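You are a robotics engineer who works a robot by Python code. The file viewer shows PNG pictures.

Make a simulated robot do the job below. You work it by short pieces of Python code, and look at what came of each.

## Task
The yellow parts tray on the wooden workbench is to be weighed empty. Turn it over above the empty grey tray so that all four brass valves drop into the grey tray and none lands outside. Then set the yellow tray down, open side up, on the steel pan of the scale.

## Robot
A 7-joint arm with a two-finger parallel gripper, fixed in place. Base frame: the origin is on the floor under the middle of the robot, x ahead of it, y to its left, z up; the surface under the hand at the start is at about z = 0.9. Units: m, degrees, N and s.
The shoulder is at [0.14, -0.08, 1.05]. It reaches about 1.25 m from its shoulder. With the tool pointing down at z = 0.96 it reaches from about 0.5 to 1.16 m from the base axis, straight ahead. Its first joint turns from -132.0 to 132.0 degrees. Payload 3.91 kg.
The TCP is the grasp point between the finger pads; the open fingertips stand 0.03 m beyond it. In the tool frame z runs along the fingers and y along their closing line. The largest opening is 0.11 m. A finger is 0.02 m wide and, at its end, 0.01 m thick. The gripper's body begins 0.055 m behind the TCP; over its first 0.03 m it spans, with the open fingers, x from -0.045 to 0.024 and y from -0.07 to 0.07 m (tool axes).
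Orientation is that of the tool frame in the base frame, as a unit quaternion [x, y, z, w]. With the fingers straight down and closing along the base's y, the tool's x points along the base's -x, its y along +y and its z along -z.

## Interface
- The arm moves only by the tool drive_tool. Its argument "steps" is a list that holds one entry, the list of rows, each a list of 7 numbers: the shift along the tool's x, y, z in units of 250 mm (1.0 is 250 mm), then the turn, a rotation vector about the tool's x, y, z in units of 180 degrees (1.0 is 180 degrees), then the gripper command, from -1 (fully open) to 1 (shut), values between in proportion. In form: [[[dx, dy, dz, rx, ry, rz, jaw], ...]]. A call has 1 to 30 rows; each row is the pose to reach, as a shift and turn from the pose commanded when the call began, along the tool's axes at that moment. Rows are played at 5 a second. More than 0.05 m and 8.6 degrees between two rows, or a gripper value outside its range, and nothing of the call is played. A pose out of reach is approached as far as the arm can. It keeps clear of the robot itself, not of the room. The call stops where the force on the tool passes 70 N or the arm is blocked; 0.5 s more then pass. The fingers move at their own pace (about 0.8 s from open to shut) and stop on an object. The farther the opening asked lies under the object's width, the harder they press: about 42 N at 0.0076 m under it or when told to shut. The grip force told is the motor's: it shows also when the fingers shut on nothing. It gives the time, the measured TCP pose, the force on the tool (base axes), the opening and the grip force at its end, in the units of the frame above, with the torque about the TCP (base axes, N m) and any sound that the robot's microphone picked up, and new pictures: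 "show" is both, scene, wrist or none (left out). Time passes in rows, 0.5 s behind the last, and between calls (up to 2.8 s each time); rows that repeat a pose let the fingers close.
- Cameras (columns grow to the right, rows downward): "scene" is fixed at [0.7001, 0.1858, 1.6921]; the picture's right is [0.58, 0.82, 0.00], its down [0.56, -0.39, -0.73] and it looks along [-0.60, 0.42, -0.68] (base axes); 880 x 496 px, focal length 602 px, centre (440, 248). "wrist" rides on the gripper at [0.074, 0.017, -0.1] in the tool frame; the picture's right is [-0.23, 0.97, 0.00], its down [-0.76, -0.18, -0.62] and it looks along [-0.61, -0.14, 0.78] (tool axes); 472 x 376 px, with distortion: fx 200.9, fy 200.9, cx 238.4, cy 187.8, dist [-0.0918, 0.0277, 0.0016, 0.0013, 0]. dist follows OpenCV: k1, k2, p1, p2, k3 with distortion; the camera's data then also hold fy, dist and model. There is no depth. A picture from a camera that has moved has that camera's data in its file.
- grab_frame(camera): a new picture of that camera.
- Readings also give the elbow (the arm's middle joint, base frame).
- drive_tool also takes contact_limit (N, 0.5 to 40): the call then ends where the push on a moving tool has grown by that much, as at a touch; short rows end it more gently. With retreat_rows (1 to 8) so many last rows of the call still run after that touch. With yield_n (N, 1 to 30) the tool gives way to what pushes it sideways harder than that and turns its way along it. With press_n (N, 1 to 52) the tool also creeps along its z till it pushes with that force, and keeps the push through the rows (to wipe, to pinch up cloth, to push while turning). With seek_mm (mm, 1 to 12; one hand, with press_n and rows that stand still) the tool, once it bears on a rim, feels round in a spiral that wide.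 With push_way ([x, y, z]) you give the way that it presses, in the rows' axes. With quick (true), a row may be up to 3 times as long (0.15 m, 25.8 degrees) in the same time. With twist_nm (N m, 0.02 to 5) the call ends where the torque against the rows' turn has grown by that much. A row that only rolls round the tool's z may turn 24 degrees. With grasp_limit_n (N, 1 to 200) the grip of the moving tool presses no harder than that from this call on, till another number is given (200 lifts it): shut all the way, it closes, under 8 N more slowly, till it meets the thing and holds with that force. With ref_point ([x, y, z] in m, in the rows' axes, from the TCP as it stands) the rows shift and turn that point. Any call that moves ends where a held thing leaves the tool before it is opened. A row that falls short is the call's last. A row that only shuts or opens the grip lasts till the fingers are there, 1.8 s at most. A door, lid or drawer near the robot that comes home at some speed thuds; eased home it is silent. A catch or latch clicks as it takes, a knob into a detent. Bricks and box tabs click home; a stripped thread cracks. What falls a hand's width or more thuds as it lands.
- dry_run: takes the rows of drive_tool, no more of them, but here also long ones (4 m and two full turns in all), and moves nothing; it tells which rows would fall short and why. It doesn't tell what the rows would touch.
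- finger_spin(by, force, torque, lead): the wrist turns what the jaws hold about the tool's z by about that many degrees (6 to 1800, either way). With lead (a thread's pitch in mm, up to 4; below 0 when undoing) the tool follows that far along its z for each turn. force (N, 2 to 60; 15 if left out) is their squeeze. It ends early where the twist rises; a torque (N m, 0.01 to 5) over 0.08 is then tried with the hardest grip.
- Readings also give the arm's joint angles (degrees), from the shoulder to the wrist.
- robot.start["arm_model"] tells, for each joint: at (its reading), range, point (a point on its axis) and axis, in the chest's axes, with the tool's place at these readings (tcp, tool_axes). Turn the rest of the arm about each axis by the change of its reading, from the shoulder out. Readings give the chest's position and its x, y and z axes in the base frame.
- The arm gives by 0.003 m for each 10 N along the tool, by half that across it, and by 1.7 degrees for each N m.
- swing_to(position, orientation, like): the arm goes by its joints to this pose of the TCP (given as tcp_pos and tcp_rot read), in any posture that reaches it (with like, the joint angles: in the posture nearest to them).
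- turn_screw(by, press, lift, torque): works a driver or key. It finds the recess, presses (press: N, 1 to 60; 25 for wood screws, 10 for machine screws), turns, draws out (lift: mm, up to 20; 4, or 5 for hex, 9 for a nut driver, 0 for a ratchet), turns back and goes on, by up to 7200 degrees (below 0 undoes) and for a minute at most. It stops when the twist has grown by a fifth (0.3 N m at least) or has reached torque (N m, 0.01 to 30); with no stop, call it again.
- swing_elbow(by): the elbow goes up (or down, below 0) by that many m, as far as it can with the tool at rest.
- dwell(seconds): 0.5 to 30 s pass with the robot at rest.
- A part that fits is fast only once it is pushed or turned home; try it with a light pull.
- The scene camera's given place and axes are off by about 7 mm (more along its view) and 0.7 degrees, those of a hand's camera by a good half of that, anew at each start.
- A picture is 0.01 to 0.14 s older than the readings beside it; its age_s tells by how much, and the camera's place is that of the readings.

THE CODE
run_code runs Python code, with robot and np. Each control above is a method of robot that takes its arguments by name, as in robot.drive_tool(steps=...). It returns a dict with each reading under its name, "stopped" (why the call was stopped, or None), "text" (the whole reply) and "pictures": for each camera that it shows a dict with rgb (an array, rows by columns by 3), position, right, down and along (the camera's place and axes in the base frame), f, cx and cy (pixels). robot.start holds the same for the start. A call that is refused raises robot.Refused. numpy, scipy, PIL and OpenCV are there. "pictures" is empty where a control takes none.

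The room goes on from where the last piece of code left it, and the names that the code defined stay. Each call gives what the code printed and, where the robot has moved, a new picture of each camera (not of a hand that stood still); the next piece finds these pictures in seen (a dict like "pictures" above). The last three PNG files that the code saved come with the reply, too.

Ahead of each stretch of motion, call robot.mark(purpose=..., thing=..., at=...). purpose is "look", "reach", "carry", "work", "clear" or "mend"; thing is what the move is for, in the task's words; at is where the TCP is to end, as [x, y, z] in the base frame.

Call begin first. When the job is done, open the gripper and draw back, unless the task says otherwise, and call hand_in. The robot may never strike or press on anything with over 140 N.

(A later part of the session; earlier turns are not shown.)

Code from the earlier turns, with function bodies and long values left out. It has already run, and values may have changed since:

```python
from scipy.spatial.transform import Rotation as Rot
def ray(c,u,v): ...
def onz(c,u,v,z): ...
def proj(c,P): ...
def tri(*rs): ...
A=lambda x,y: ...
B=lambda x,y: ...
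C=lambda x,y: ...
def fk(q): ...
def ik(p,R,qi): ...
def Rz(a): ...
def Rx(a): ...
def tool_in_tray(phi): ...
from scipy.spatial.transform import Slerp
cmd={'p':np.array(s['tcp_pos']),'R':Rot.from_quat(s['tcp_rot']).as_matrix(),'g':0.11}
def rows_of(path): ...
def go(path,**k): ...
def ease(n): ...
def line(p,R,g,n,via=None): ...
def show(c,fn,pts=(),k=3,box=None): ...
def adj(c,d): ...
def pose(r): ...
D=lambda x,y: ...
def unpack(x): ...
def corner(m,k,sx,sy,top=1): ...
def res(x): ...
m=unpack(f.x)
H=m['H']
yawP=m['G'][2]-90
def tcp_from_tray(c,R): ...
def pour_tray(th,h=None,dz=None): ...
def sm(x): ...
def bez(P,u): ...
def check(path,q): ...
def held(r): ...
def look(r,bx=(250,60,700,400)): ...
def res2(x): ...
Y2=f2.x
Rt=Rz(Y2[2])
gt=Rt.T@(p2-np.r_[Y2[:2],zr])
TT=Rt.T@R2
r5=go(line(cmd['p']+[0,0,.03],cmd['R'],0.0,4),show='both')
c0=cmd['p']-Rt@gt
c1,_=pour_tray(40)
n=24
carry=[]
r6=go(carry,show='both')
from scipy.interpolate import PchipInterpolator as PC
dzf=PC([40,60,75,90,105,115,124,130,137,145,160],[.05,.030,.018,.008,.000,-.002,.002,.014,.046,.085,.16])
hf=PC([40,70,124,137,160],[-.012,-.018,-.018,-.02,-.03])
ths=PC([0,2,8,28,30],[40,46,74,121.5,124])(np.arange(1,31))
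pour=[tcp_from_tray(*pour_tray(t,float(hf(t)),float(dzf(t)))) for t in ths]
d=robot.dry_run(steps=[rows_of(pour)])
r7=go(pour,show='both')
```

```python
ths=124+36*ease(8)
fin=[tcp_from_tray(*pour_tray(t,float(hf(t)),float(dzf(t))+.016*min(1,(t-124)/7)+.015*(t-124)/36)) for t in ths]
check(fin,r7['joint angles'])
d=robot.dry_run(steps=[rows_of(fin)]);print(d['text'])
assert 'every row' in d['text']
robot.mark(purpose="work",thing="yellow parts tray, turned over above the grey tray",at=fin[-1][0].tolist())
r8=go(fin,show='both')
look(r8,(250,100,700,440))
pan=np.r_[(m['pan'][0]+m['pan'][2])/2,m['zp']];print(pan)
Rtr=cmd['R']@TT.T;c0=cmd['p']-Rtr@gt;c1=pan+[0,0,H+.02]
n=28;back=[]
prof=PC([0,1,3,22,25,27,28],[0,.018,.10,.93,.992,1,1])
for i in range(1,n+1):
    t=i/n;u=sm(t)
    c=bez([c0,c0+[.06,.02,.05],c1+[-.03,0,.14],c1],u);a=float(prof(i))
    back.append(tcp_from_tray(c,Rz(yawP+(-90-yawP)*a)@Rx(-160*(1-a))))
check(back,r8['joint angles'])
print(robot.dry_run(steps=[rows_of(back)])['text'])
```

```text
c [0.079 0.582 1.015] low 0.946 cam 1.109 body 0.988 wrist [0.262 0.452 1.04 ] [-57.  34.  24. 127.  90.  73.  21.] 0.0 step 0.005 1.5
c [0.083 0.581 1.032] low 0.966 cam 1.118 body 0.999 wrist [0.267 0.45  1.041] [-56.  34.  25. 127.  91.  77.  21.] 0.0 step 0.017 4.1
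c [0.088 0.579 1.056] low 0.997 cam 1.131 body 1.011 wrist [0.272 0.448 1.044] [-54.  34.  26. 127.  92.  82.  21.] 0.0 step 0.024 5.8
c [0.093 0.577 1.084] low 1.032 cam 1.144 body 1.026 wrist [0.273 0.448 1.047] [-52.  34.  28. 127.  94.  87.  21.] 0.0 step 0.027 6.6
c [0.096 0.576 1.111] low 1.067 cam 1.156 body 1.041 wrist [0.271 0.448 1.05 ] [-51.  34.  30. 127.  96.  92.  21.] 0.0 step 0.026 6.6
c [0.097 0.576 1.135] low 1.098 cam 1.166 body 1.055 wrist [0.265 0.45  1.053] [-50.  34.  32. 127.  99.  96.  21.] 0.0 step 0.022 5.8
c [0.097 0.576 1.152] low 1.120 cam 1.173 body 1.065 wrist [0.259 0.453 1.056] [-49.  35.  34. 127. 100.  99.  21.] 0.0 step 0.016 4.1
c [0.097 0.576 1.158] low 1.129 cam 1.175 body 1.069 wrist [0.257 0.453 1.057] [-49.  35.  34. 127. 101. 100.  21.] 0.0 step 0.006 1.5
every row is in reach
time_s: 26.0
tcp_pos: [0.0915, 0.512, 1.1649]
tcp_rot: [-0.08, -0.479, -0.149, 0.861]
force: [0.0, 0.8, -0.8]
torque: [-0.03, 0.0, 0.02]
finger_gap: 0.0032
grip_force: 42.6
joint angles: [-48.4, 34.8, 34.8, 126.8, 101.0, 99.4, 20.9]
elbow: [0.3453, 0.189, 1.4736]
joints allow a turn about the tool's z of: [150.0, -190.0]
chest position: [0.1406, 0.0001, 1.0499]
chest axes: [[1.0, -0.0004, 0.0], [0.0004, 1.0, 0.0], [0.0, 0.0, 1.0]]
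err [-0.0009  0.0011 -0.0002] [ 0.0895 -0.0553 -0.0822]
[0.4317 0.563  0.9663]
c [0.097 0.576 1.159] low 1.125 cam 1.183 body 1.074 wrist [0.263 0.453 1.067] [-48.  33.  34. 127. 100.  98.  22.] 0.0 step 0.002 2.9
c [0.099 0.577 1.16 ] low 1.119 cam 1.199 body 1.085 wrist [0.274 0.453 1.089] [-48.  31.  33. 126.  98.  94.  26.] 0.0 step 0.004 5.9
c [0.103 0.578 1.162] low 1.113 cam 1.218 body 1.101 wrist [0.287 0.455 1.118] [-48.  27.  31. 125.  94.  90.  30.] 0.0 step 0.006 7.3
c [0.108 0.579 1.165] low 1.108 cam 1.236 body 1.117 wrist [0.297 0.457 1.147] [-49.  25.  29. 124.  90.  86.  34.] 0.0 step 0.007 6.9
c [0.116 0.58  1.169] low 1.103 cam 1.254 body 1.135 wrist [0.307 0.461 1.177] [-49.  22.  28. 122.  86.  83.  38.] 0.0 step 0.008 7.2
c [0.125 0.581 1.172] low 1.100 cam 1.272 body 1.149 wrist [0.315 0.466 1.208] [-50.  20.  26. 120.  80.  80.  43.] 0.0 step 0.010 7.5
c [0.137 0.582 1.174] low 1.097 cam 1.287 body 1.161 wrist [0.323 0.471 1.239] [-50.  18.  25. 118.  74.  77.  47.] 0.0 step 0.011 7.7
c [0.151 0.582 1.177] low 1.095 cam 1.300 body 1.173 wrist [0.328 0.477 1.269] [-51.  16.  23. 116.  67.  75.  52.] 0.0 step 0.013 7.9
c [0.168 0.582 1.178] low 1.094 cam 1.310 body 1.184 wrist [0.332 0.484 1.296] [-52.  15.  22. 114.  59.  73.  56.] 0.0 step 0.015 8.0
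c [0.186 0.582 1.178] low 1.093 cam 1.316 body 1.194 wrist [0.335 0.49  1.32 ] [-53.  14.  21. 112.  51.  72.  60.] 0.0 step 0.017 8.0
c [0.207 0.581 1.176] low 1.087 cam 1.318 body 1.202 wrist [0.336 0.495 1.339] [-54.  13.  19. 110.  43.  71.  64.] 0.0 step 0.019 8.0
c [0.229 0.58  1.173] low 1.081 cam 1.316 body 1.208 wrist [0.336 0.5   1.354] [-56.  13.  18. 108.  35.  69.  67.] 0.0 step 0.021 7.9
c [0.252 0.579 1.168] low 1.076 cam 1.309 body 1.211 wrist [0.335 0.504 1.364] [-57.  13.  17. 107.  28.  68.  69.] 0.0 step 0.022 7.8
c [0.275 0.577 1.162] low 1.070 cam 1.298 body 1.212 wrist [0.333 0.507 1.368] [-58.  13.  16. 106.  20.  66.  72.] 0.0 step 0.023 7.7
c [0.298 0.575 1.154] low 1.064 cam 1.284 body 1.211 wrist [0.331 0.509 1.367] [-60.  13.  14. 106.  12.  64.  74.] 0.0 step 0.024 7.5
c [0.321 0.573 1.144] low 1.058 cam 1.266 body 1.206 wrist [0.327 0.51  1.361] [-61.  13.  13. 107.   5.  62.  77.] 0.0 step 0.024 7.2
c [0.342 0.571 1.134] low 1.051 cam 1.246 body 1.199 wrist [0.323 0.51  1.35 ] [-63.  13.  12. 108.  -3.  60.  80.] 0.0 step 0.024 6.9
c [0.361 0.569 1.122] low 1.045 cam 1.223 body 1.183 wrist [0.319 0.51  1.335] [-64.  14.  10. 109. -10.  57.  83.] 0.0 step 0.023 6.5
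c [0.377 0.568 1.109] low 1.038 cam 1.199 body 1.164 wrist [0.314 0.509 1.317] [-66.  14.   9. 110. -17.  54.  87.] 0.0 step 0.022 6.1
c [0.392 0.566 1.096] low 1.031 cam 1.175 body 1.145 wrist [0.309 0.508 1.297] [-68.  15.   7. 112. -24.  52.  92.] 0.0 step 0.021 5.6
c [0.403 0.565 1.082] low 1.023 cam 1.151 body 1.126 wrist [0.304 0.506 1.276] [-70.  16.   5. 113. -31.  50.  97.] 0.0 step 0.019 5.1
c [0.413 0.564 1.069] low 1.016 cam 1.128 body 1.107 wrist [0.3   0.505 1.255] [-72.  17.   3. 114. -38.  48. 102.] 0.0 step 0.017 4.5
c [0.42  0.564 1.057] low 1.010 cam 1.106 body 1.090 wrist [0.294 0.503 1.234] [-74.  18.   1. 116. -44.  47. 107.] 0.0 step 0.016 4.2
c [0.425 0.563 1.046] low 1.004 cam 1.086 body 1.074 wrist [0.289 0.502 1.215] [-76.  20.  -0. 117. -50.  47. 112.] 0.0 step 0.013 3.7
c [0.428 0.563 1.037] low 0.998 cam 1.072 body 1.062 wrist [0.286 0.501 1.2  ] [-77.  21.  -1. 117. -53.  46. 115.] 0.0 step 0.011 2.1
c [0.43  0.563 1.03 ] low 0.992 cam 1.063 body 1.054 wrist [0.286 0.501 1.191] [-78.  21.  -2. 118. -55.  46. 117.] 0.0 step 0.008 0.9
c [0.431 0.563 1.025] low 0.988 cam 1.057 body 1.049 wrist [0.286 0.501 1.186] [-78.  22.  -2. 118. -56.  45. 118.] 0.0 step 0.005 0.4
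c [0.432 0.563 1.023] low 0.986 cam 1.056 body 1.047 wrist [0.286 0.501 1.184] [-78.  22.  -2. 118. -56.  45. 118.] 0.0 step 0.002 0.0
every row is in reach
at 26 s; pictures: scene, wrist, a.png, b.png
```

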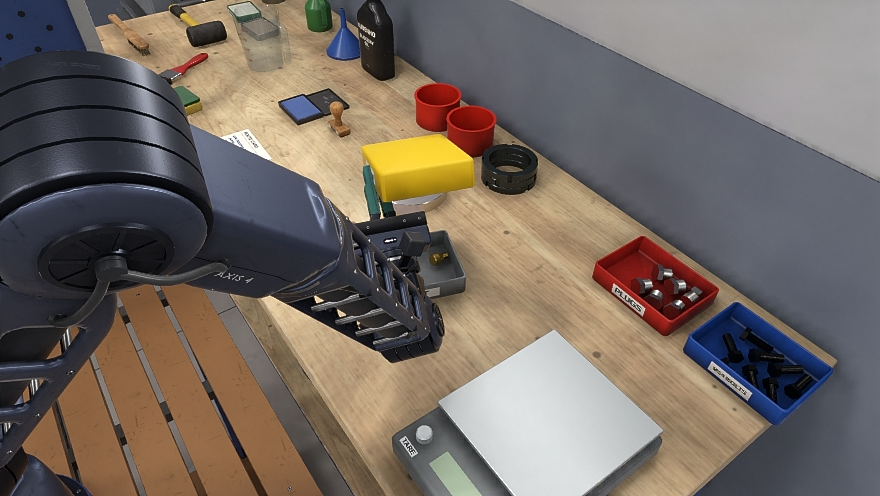

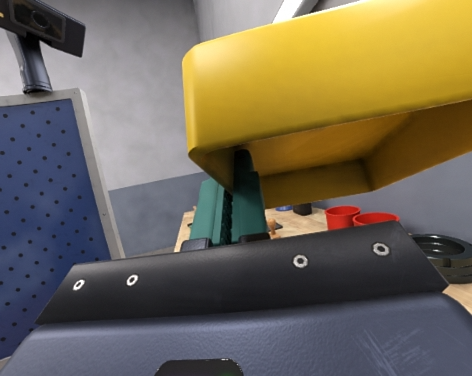

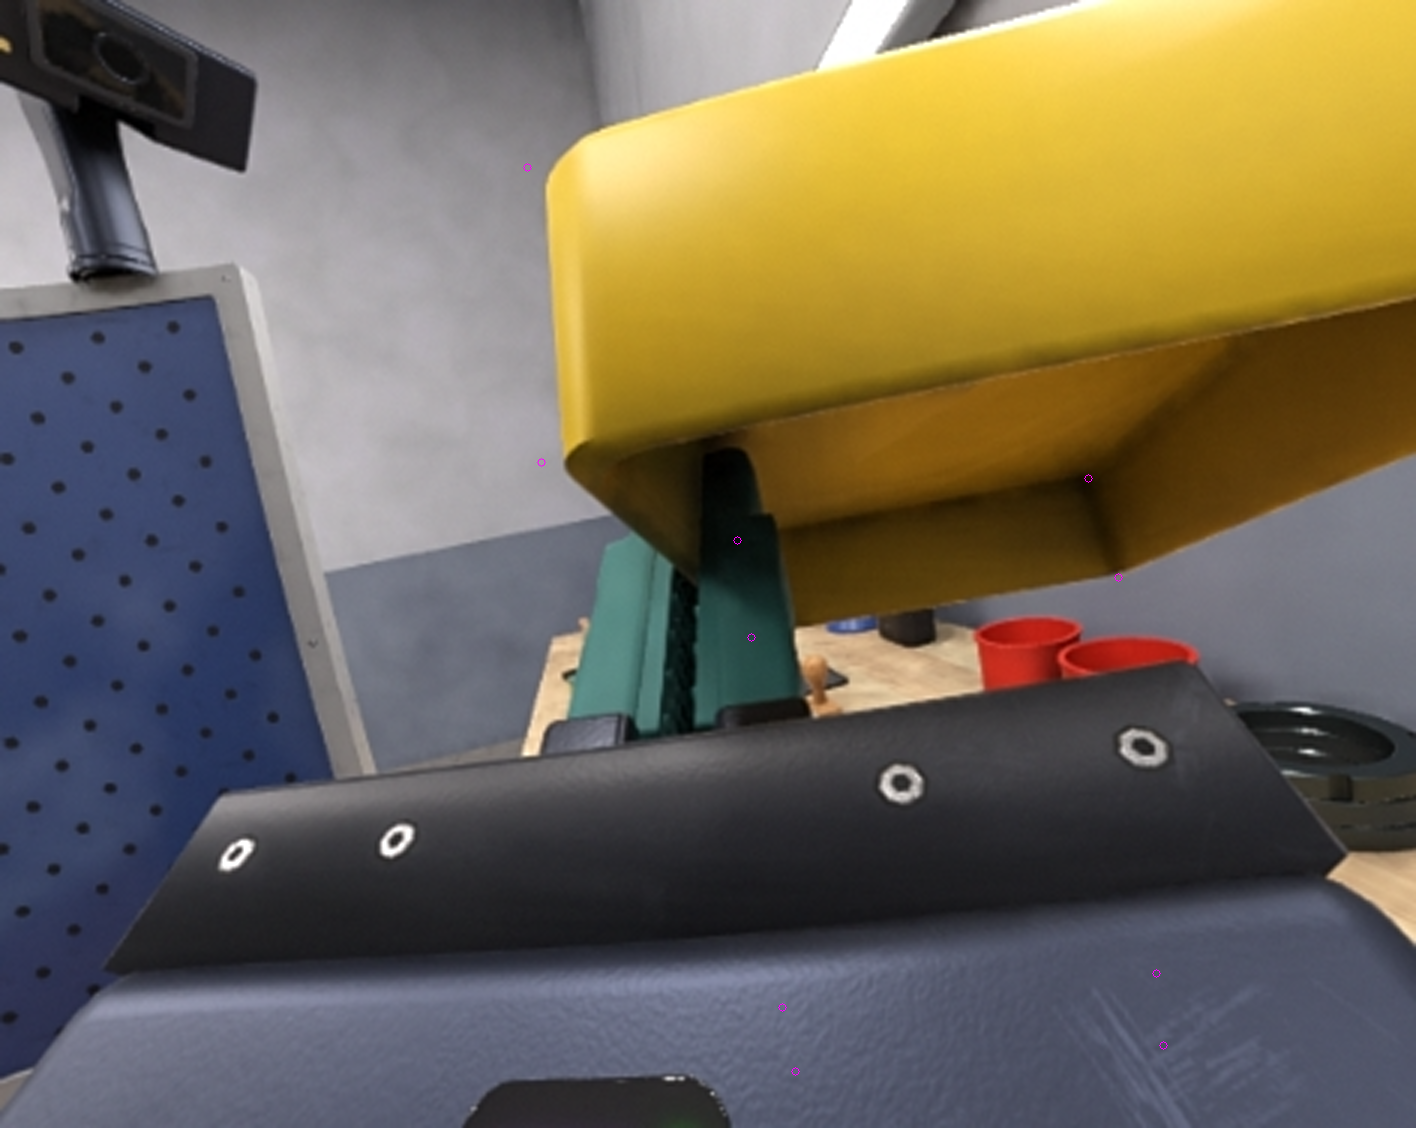

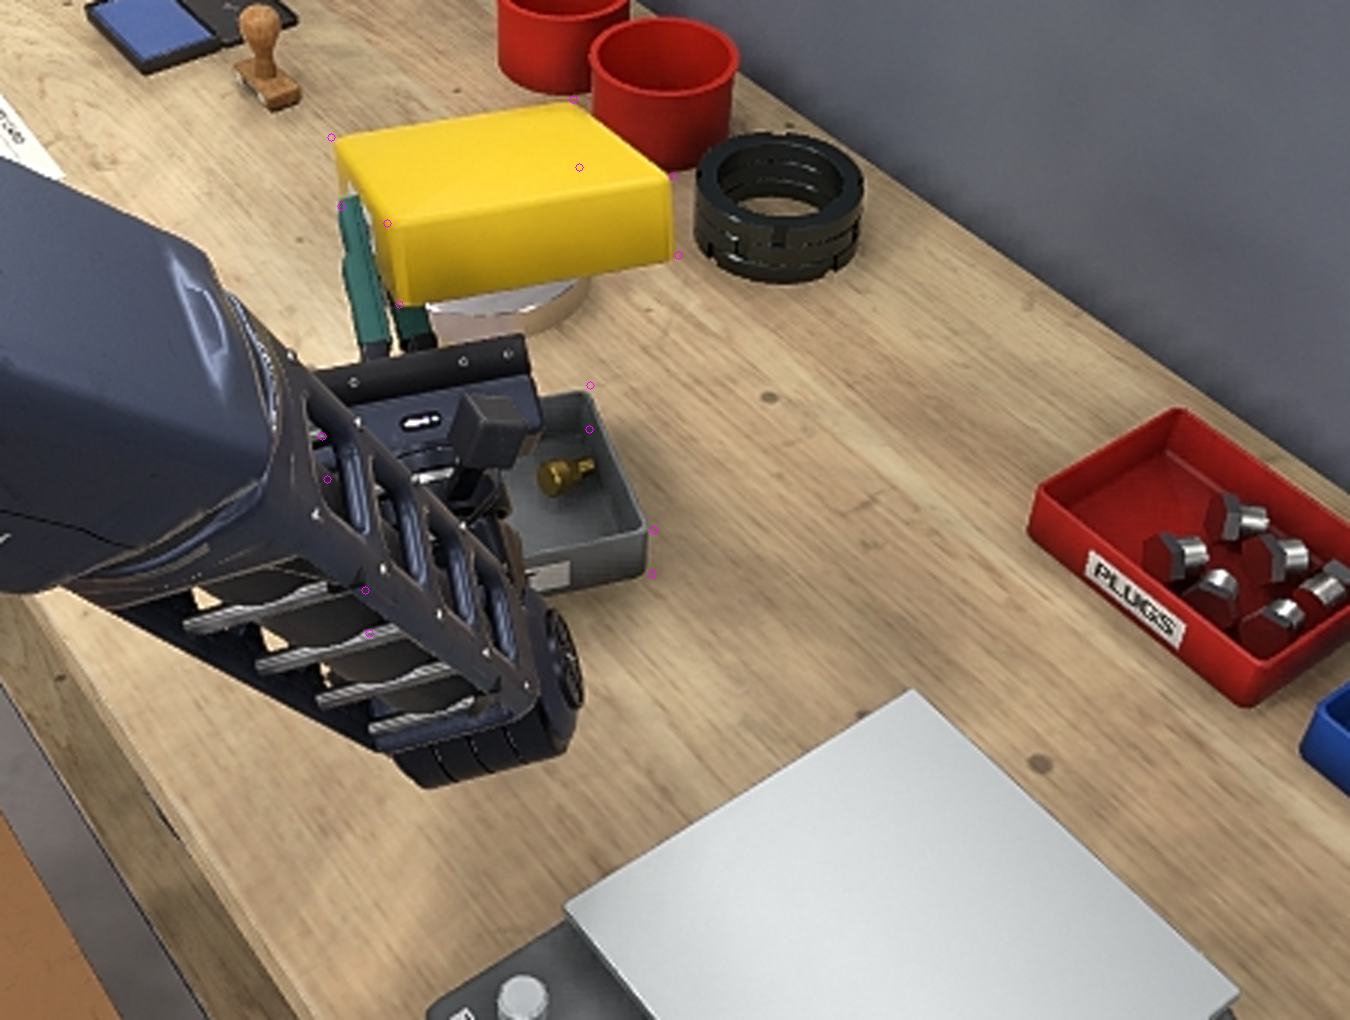

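```python
robot.mark(purpose="carry",thing="yellow parts tray, to the steel pan of the scale",at=(back[-1][0]-[0,0,.02]).tolist())
r9=go(back,show='both')
look(r9,(280,156,730,496))
```

```text
time_s: 32.1
tcp_pos: [0.4112, 0.5017, 1.0228]
tcp_rot: [0.0, 0.945, 0.0, 0.326]
force: [0.2, -0.2, -0.8]
torque: [-0.06, 0.01, 0.02]
finger_gap: 0.0032
grip_force: 42.4
joint angles: [-78.1, 21.8, -2.5, 117.8, -55.5, 45.2, 118.2]
elbow: [0.1911, 0.1569, 1.5363]
joints allow a turn about the tool's z of: [110.0, -300.0]
chest position: [0.1406, 0.0001, 1.0499]
chest axes: [[1.0, -0.0004, 0.0], [0.0004, 1.0, 0.0], [0.0, 0.0, 1.0]]
err [-0.0014  0.0015  0.    ] [ 0.1905  0.0394 -0.0113]
at 32 s; pictures: scene, wrist, a.png, b.png
```

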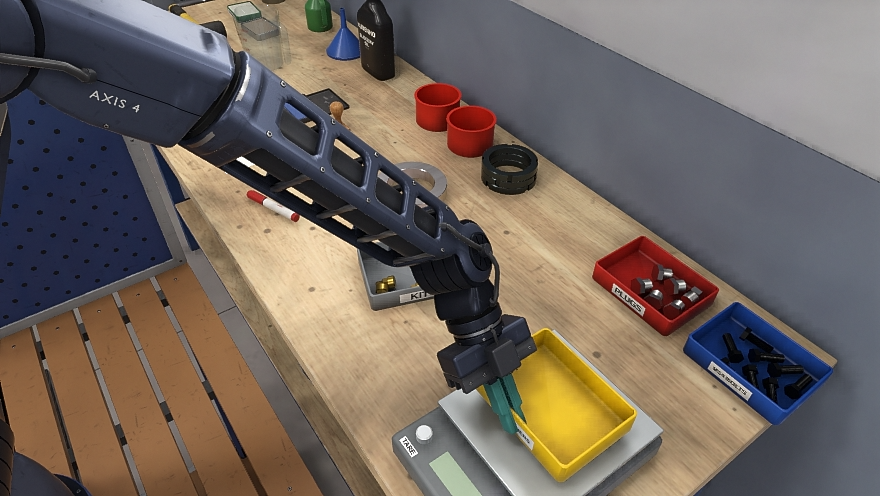

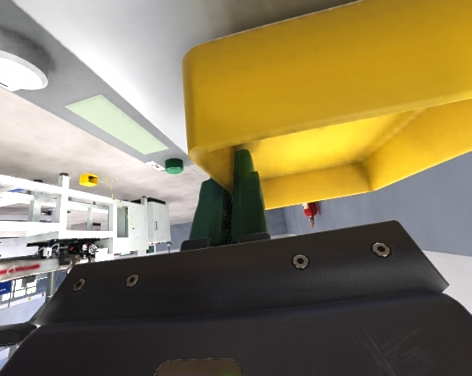

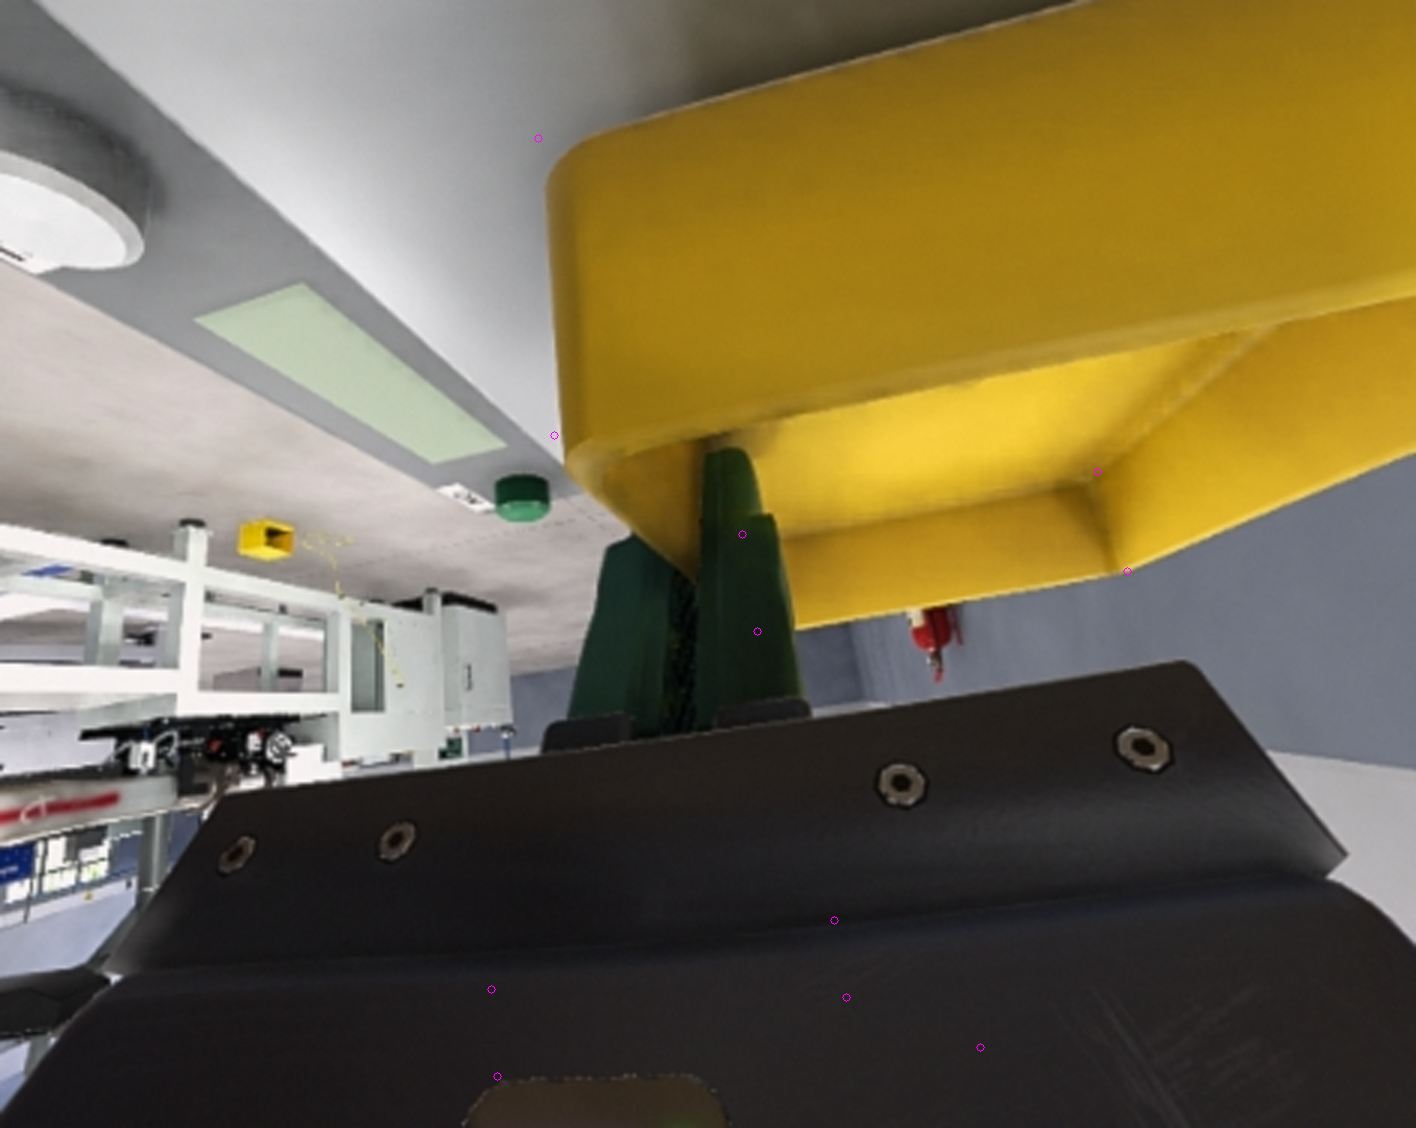

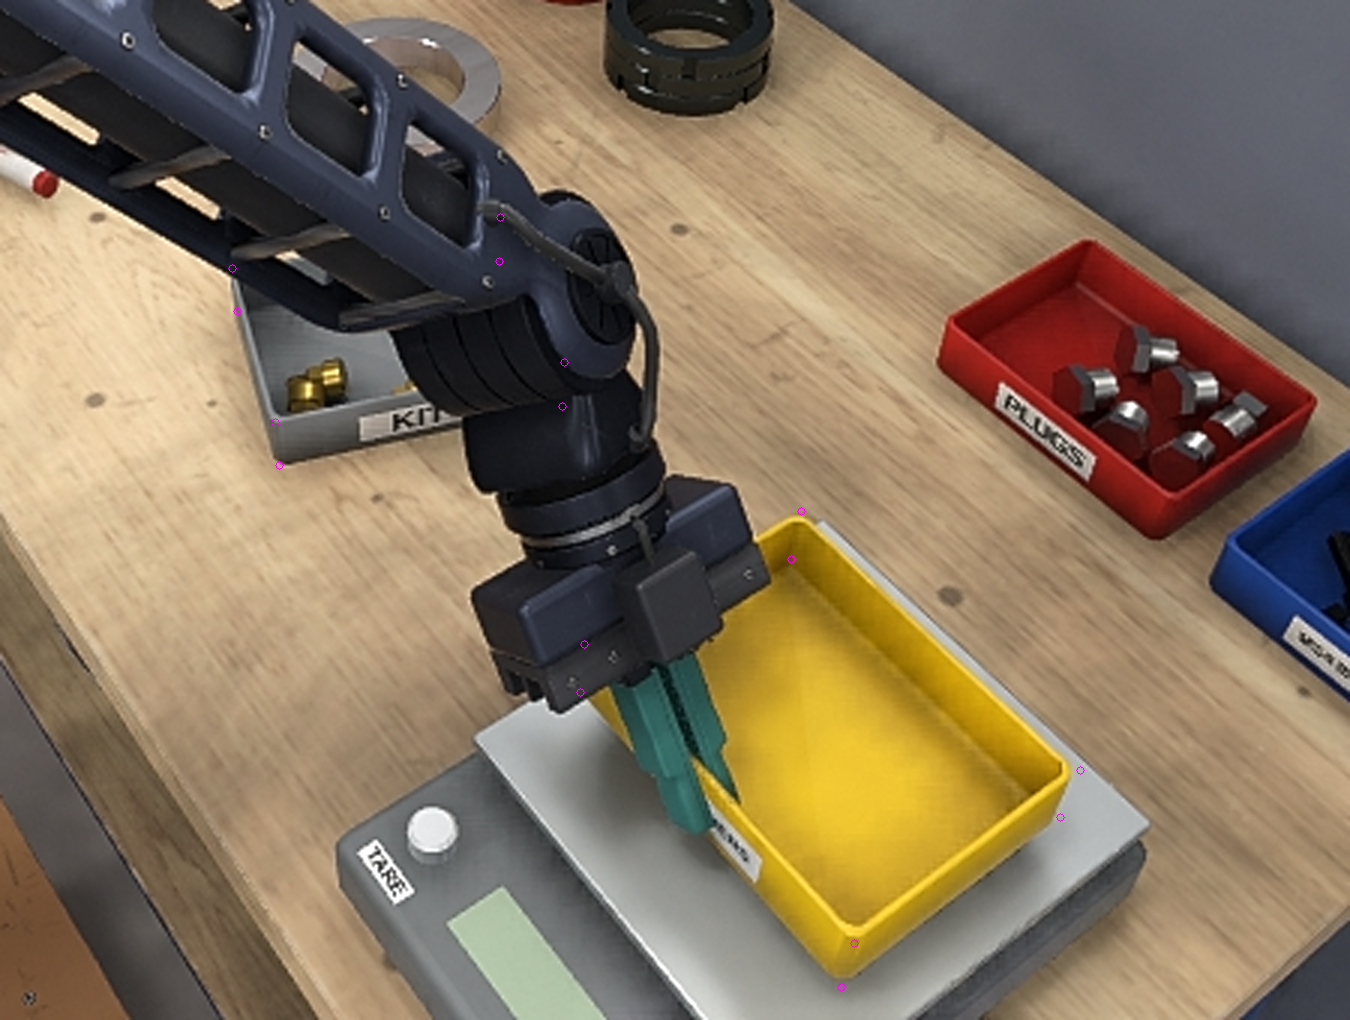

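```python
path=[(cmd['p']+[.001,0,-d],cmd['R'],0.0) for d in (.004,.008,.012,.015,.017,.0185,.020,.0215,.023,.0245)]
r10=go(path,contact_limit=2.5,show='both')
```

```text
time_s: 34.0
tcp_pos: [0.4142, 0.5001, 1.0066]
tcp_rot: [0.001, 0.945, 0.0, 0.326]
force: [0.4, 0.8, 0.7]
torque: [-0.02, 0.07, -0.03]
finger_gap: 0.0032
grip_force: 42.0
joint angles: [-78.3, 23.1, -2.9, 118.3, -56.9, 44.0, 120.2]
elbow: [0.194, 0.1669, 1.5298]
joints allow a turn about the tool's z of: [120.0, -300.0]
chest position: [0.1406, 0.0001, 1.0499]
chest axes: [[1.0, -0.0004, 0.0], [0.0004, 1.0, 0.0], [0.0, 0.0, 1.0]]
stopped in row 7: the force on the tool changed by as much as was asked; the commanded pose now lies on the row's line, as far along as the tool got
err [ 0.0006 -0.0001  0.0083] [ 0.228   0.0392 -0.1196]
at 34 s; pictures: scene, wrist
```

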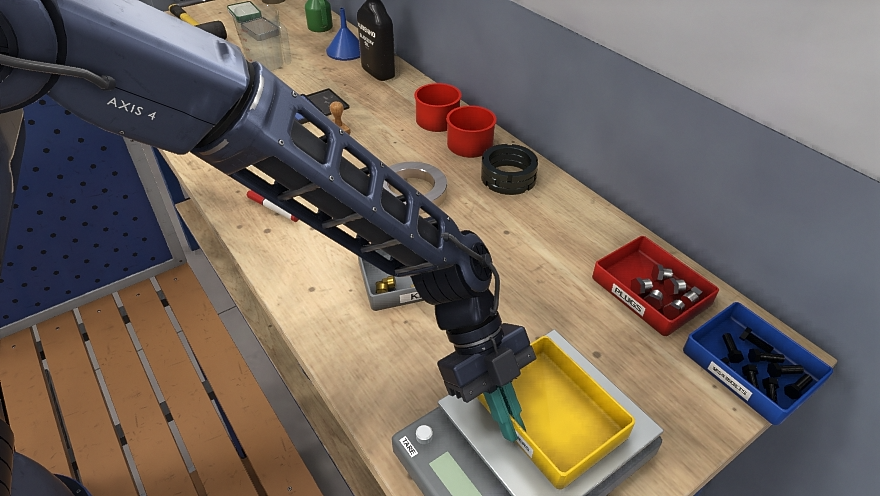

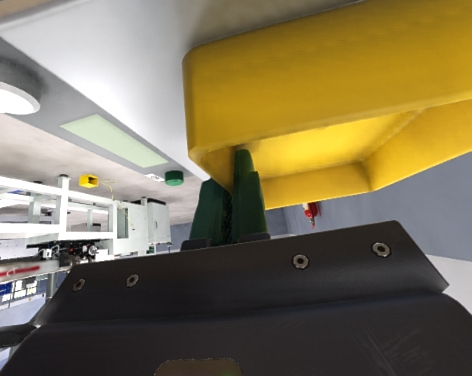

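```python
end=np.array([.26,.51,1.25])
robot.mark(purpose="clear",thing="yellow parts tray",at=end.tolist())
a=cmd['p'].copy();Ra=cmd['R'].copy();sl=Slerp([0,1],Rot.from_matrix([Ra,Rot.from_quat([0,1,0,0]).as_matrix()]))
path=[(a,Ra,.035)]
for u in ease(13):
    path.append((bez([a,a+[-.03,0,.09],end+[.05,0,-.06],end],u),sl(sm((u-.15)/.85)).as_matrix(),.035+.075*sm((u-.3)/.5)))
r11=go(path,show='both')
show(r11['pictures']['scene'],'a.png',k=8,box=(345,215,485,320));show(r11['pictures']['scene'],'b.png',k=4,box=(380,310,690,496));show(r11['pictures']['wrist'],'c.png')
```

```text
time_s: 37.7
tcp_pos: [0.2596, 0.5103, 1.2495]
tcp_rot: [-0.001, 1.0, -0.002, 0.001]
force: [-0.9, 0.3, 1.1]
torque: [-0.01, 0.01, 0.02]
finger_gap: 0.1094
grip_force: 0.1
joint angles: [-69.1, 8.1, 10.7, 101.6, -1.7, 70.8, 80.1]
elbow: [0.1731, 0.0326, 1.5783]
joints allow a turn about the tool's z of: [90.0, -260.0]
chest position: [0.1406, 0.0001, 1.0499]
chest axes: [[1.0, -0.0004, 0.0], [0.0004, 1.0, 0.0], [0.0, 0.0, 1.0]]
err [-0.0004  0.0003 -0.0005] [-0.2292 -0.1146  0.1146]
at 38 s; pictures: scene, wrist, a.png, b.png, c.png
```

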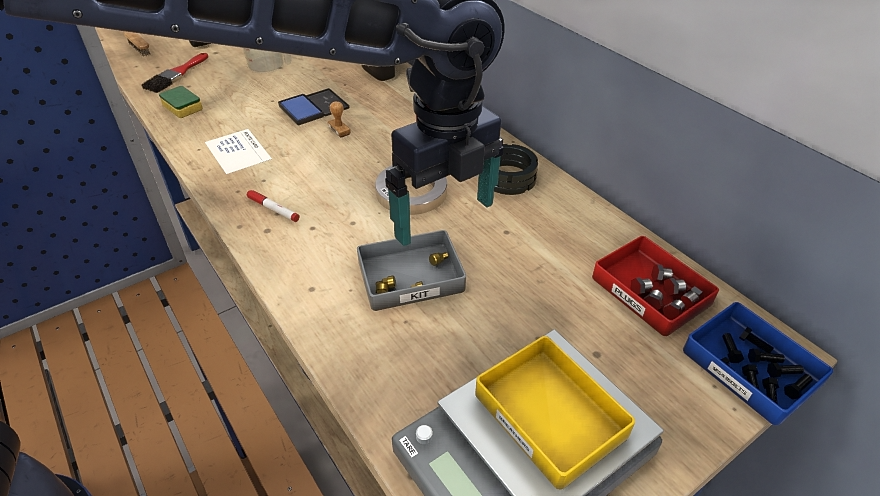

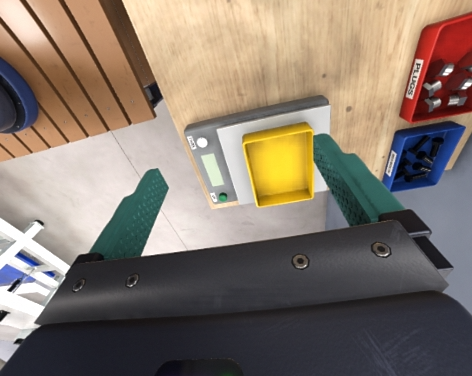

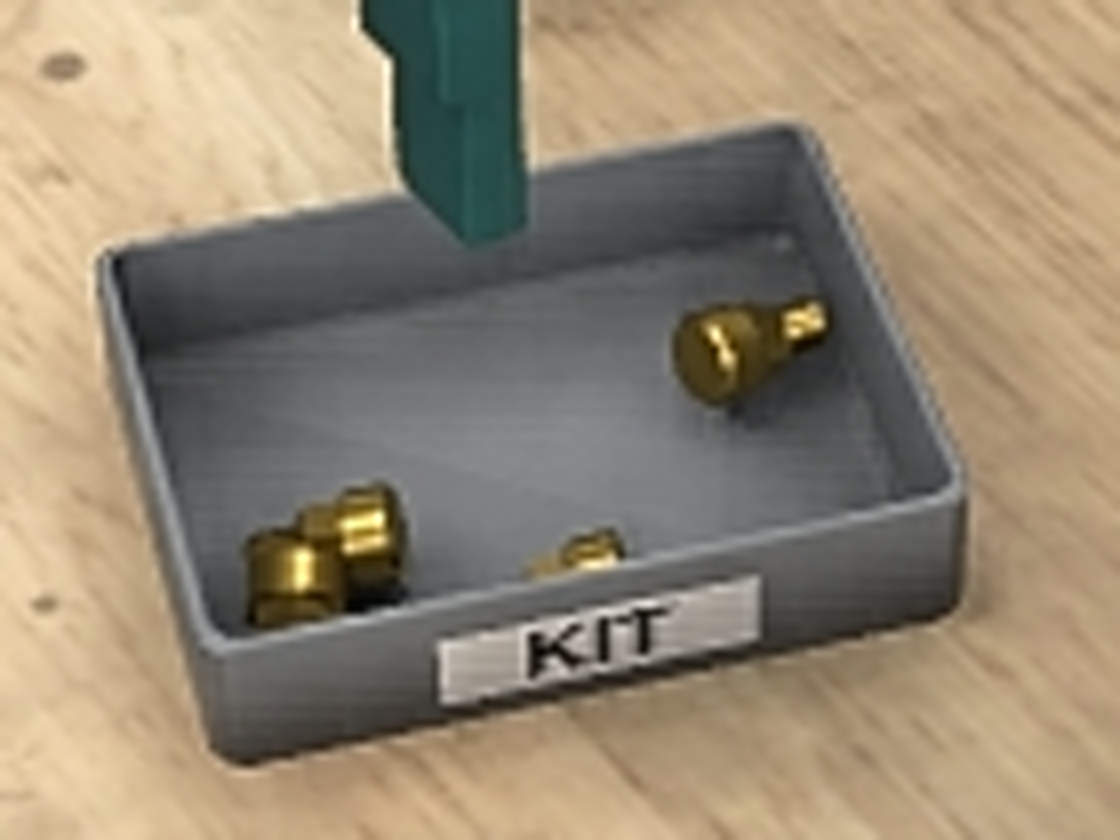

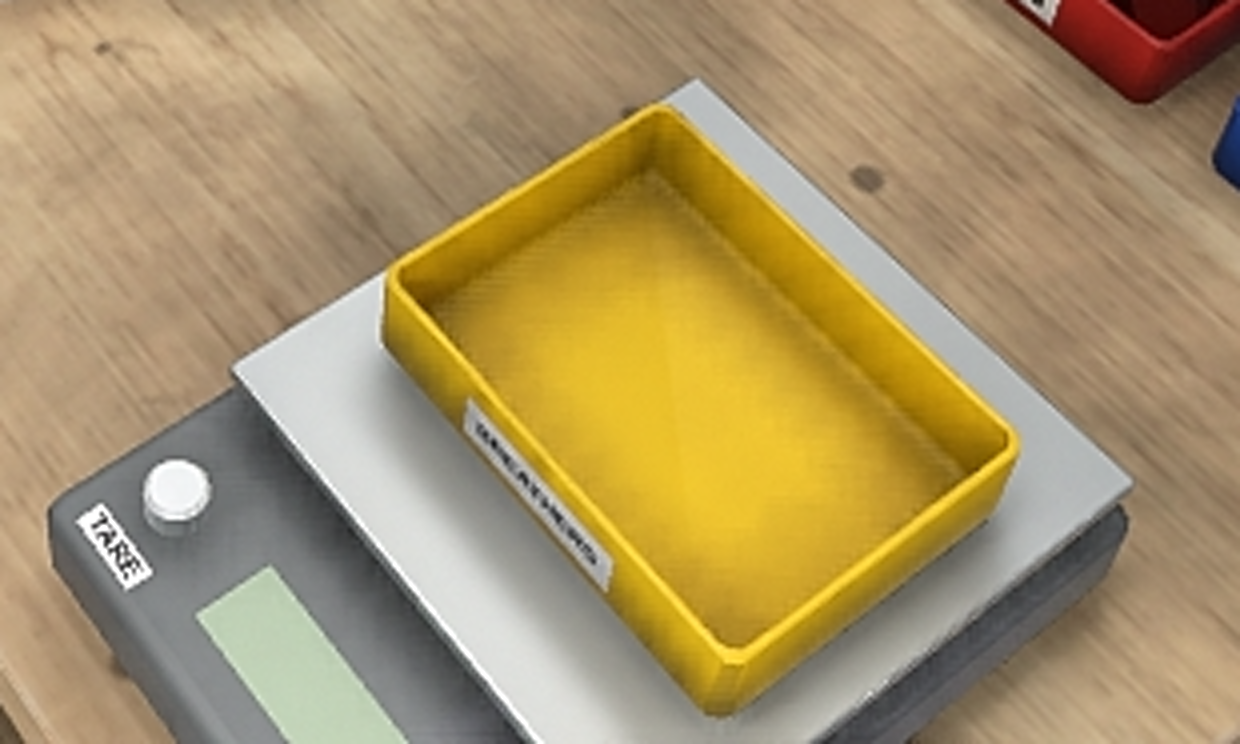

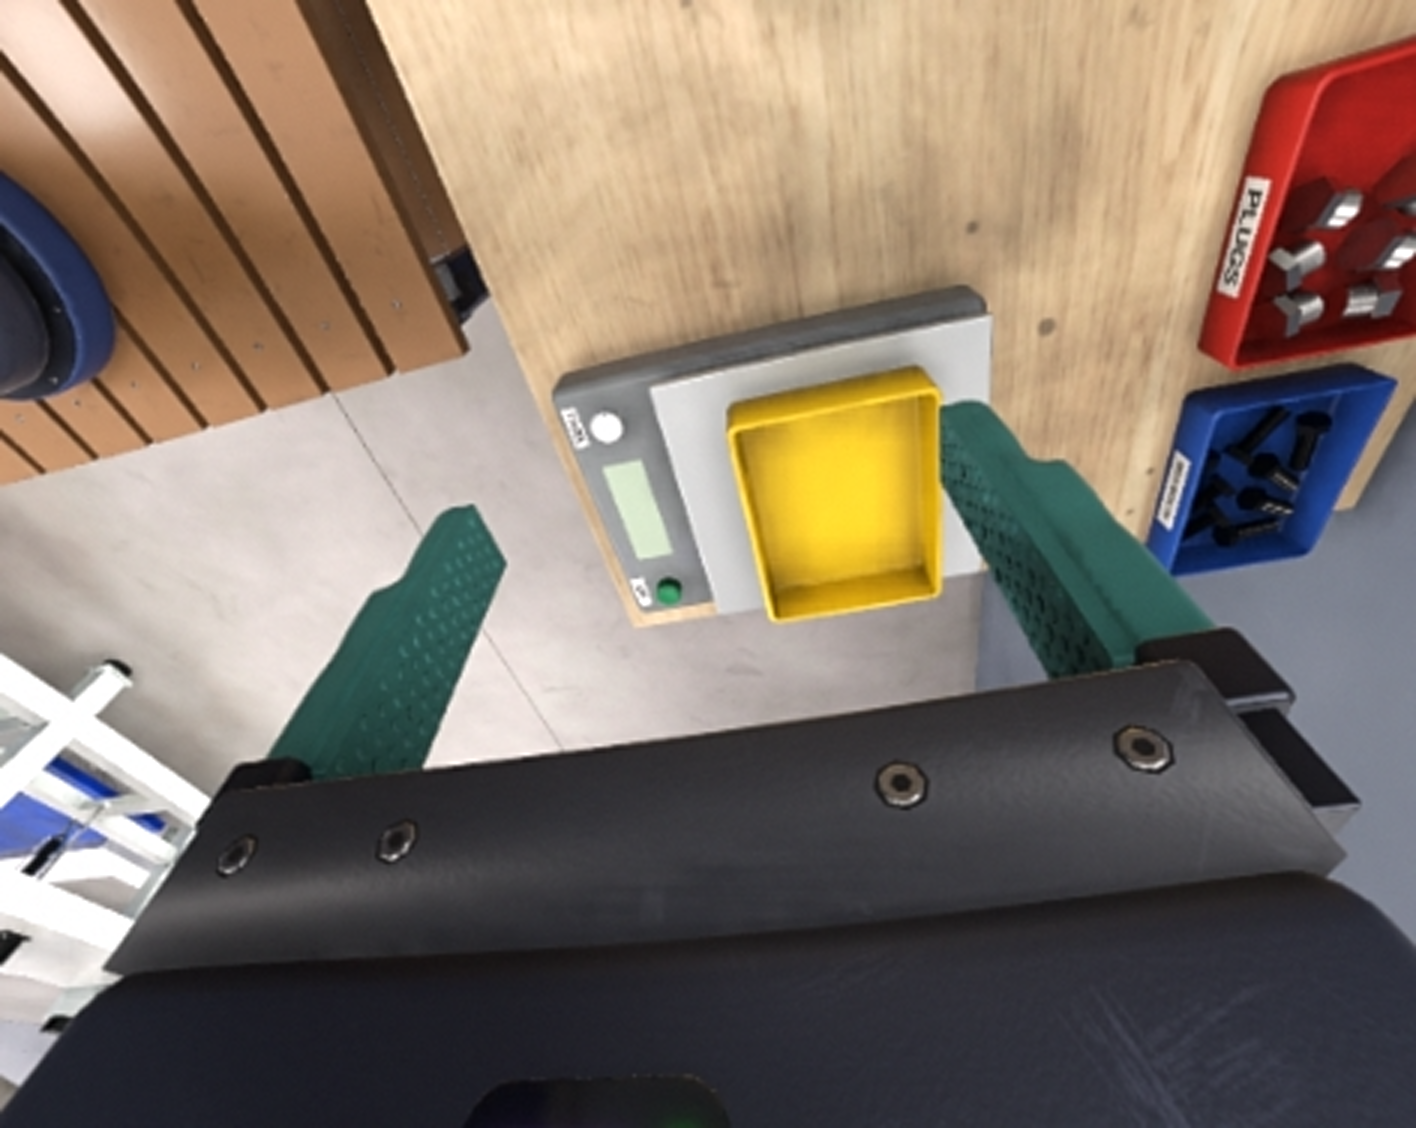

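Request:
hand_in()

```text
Handed in.
```

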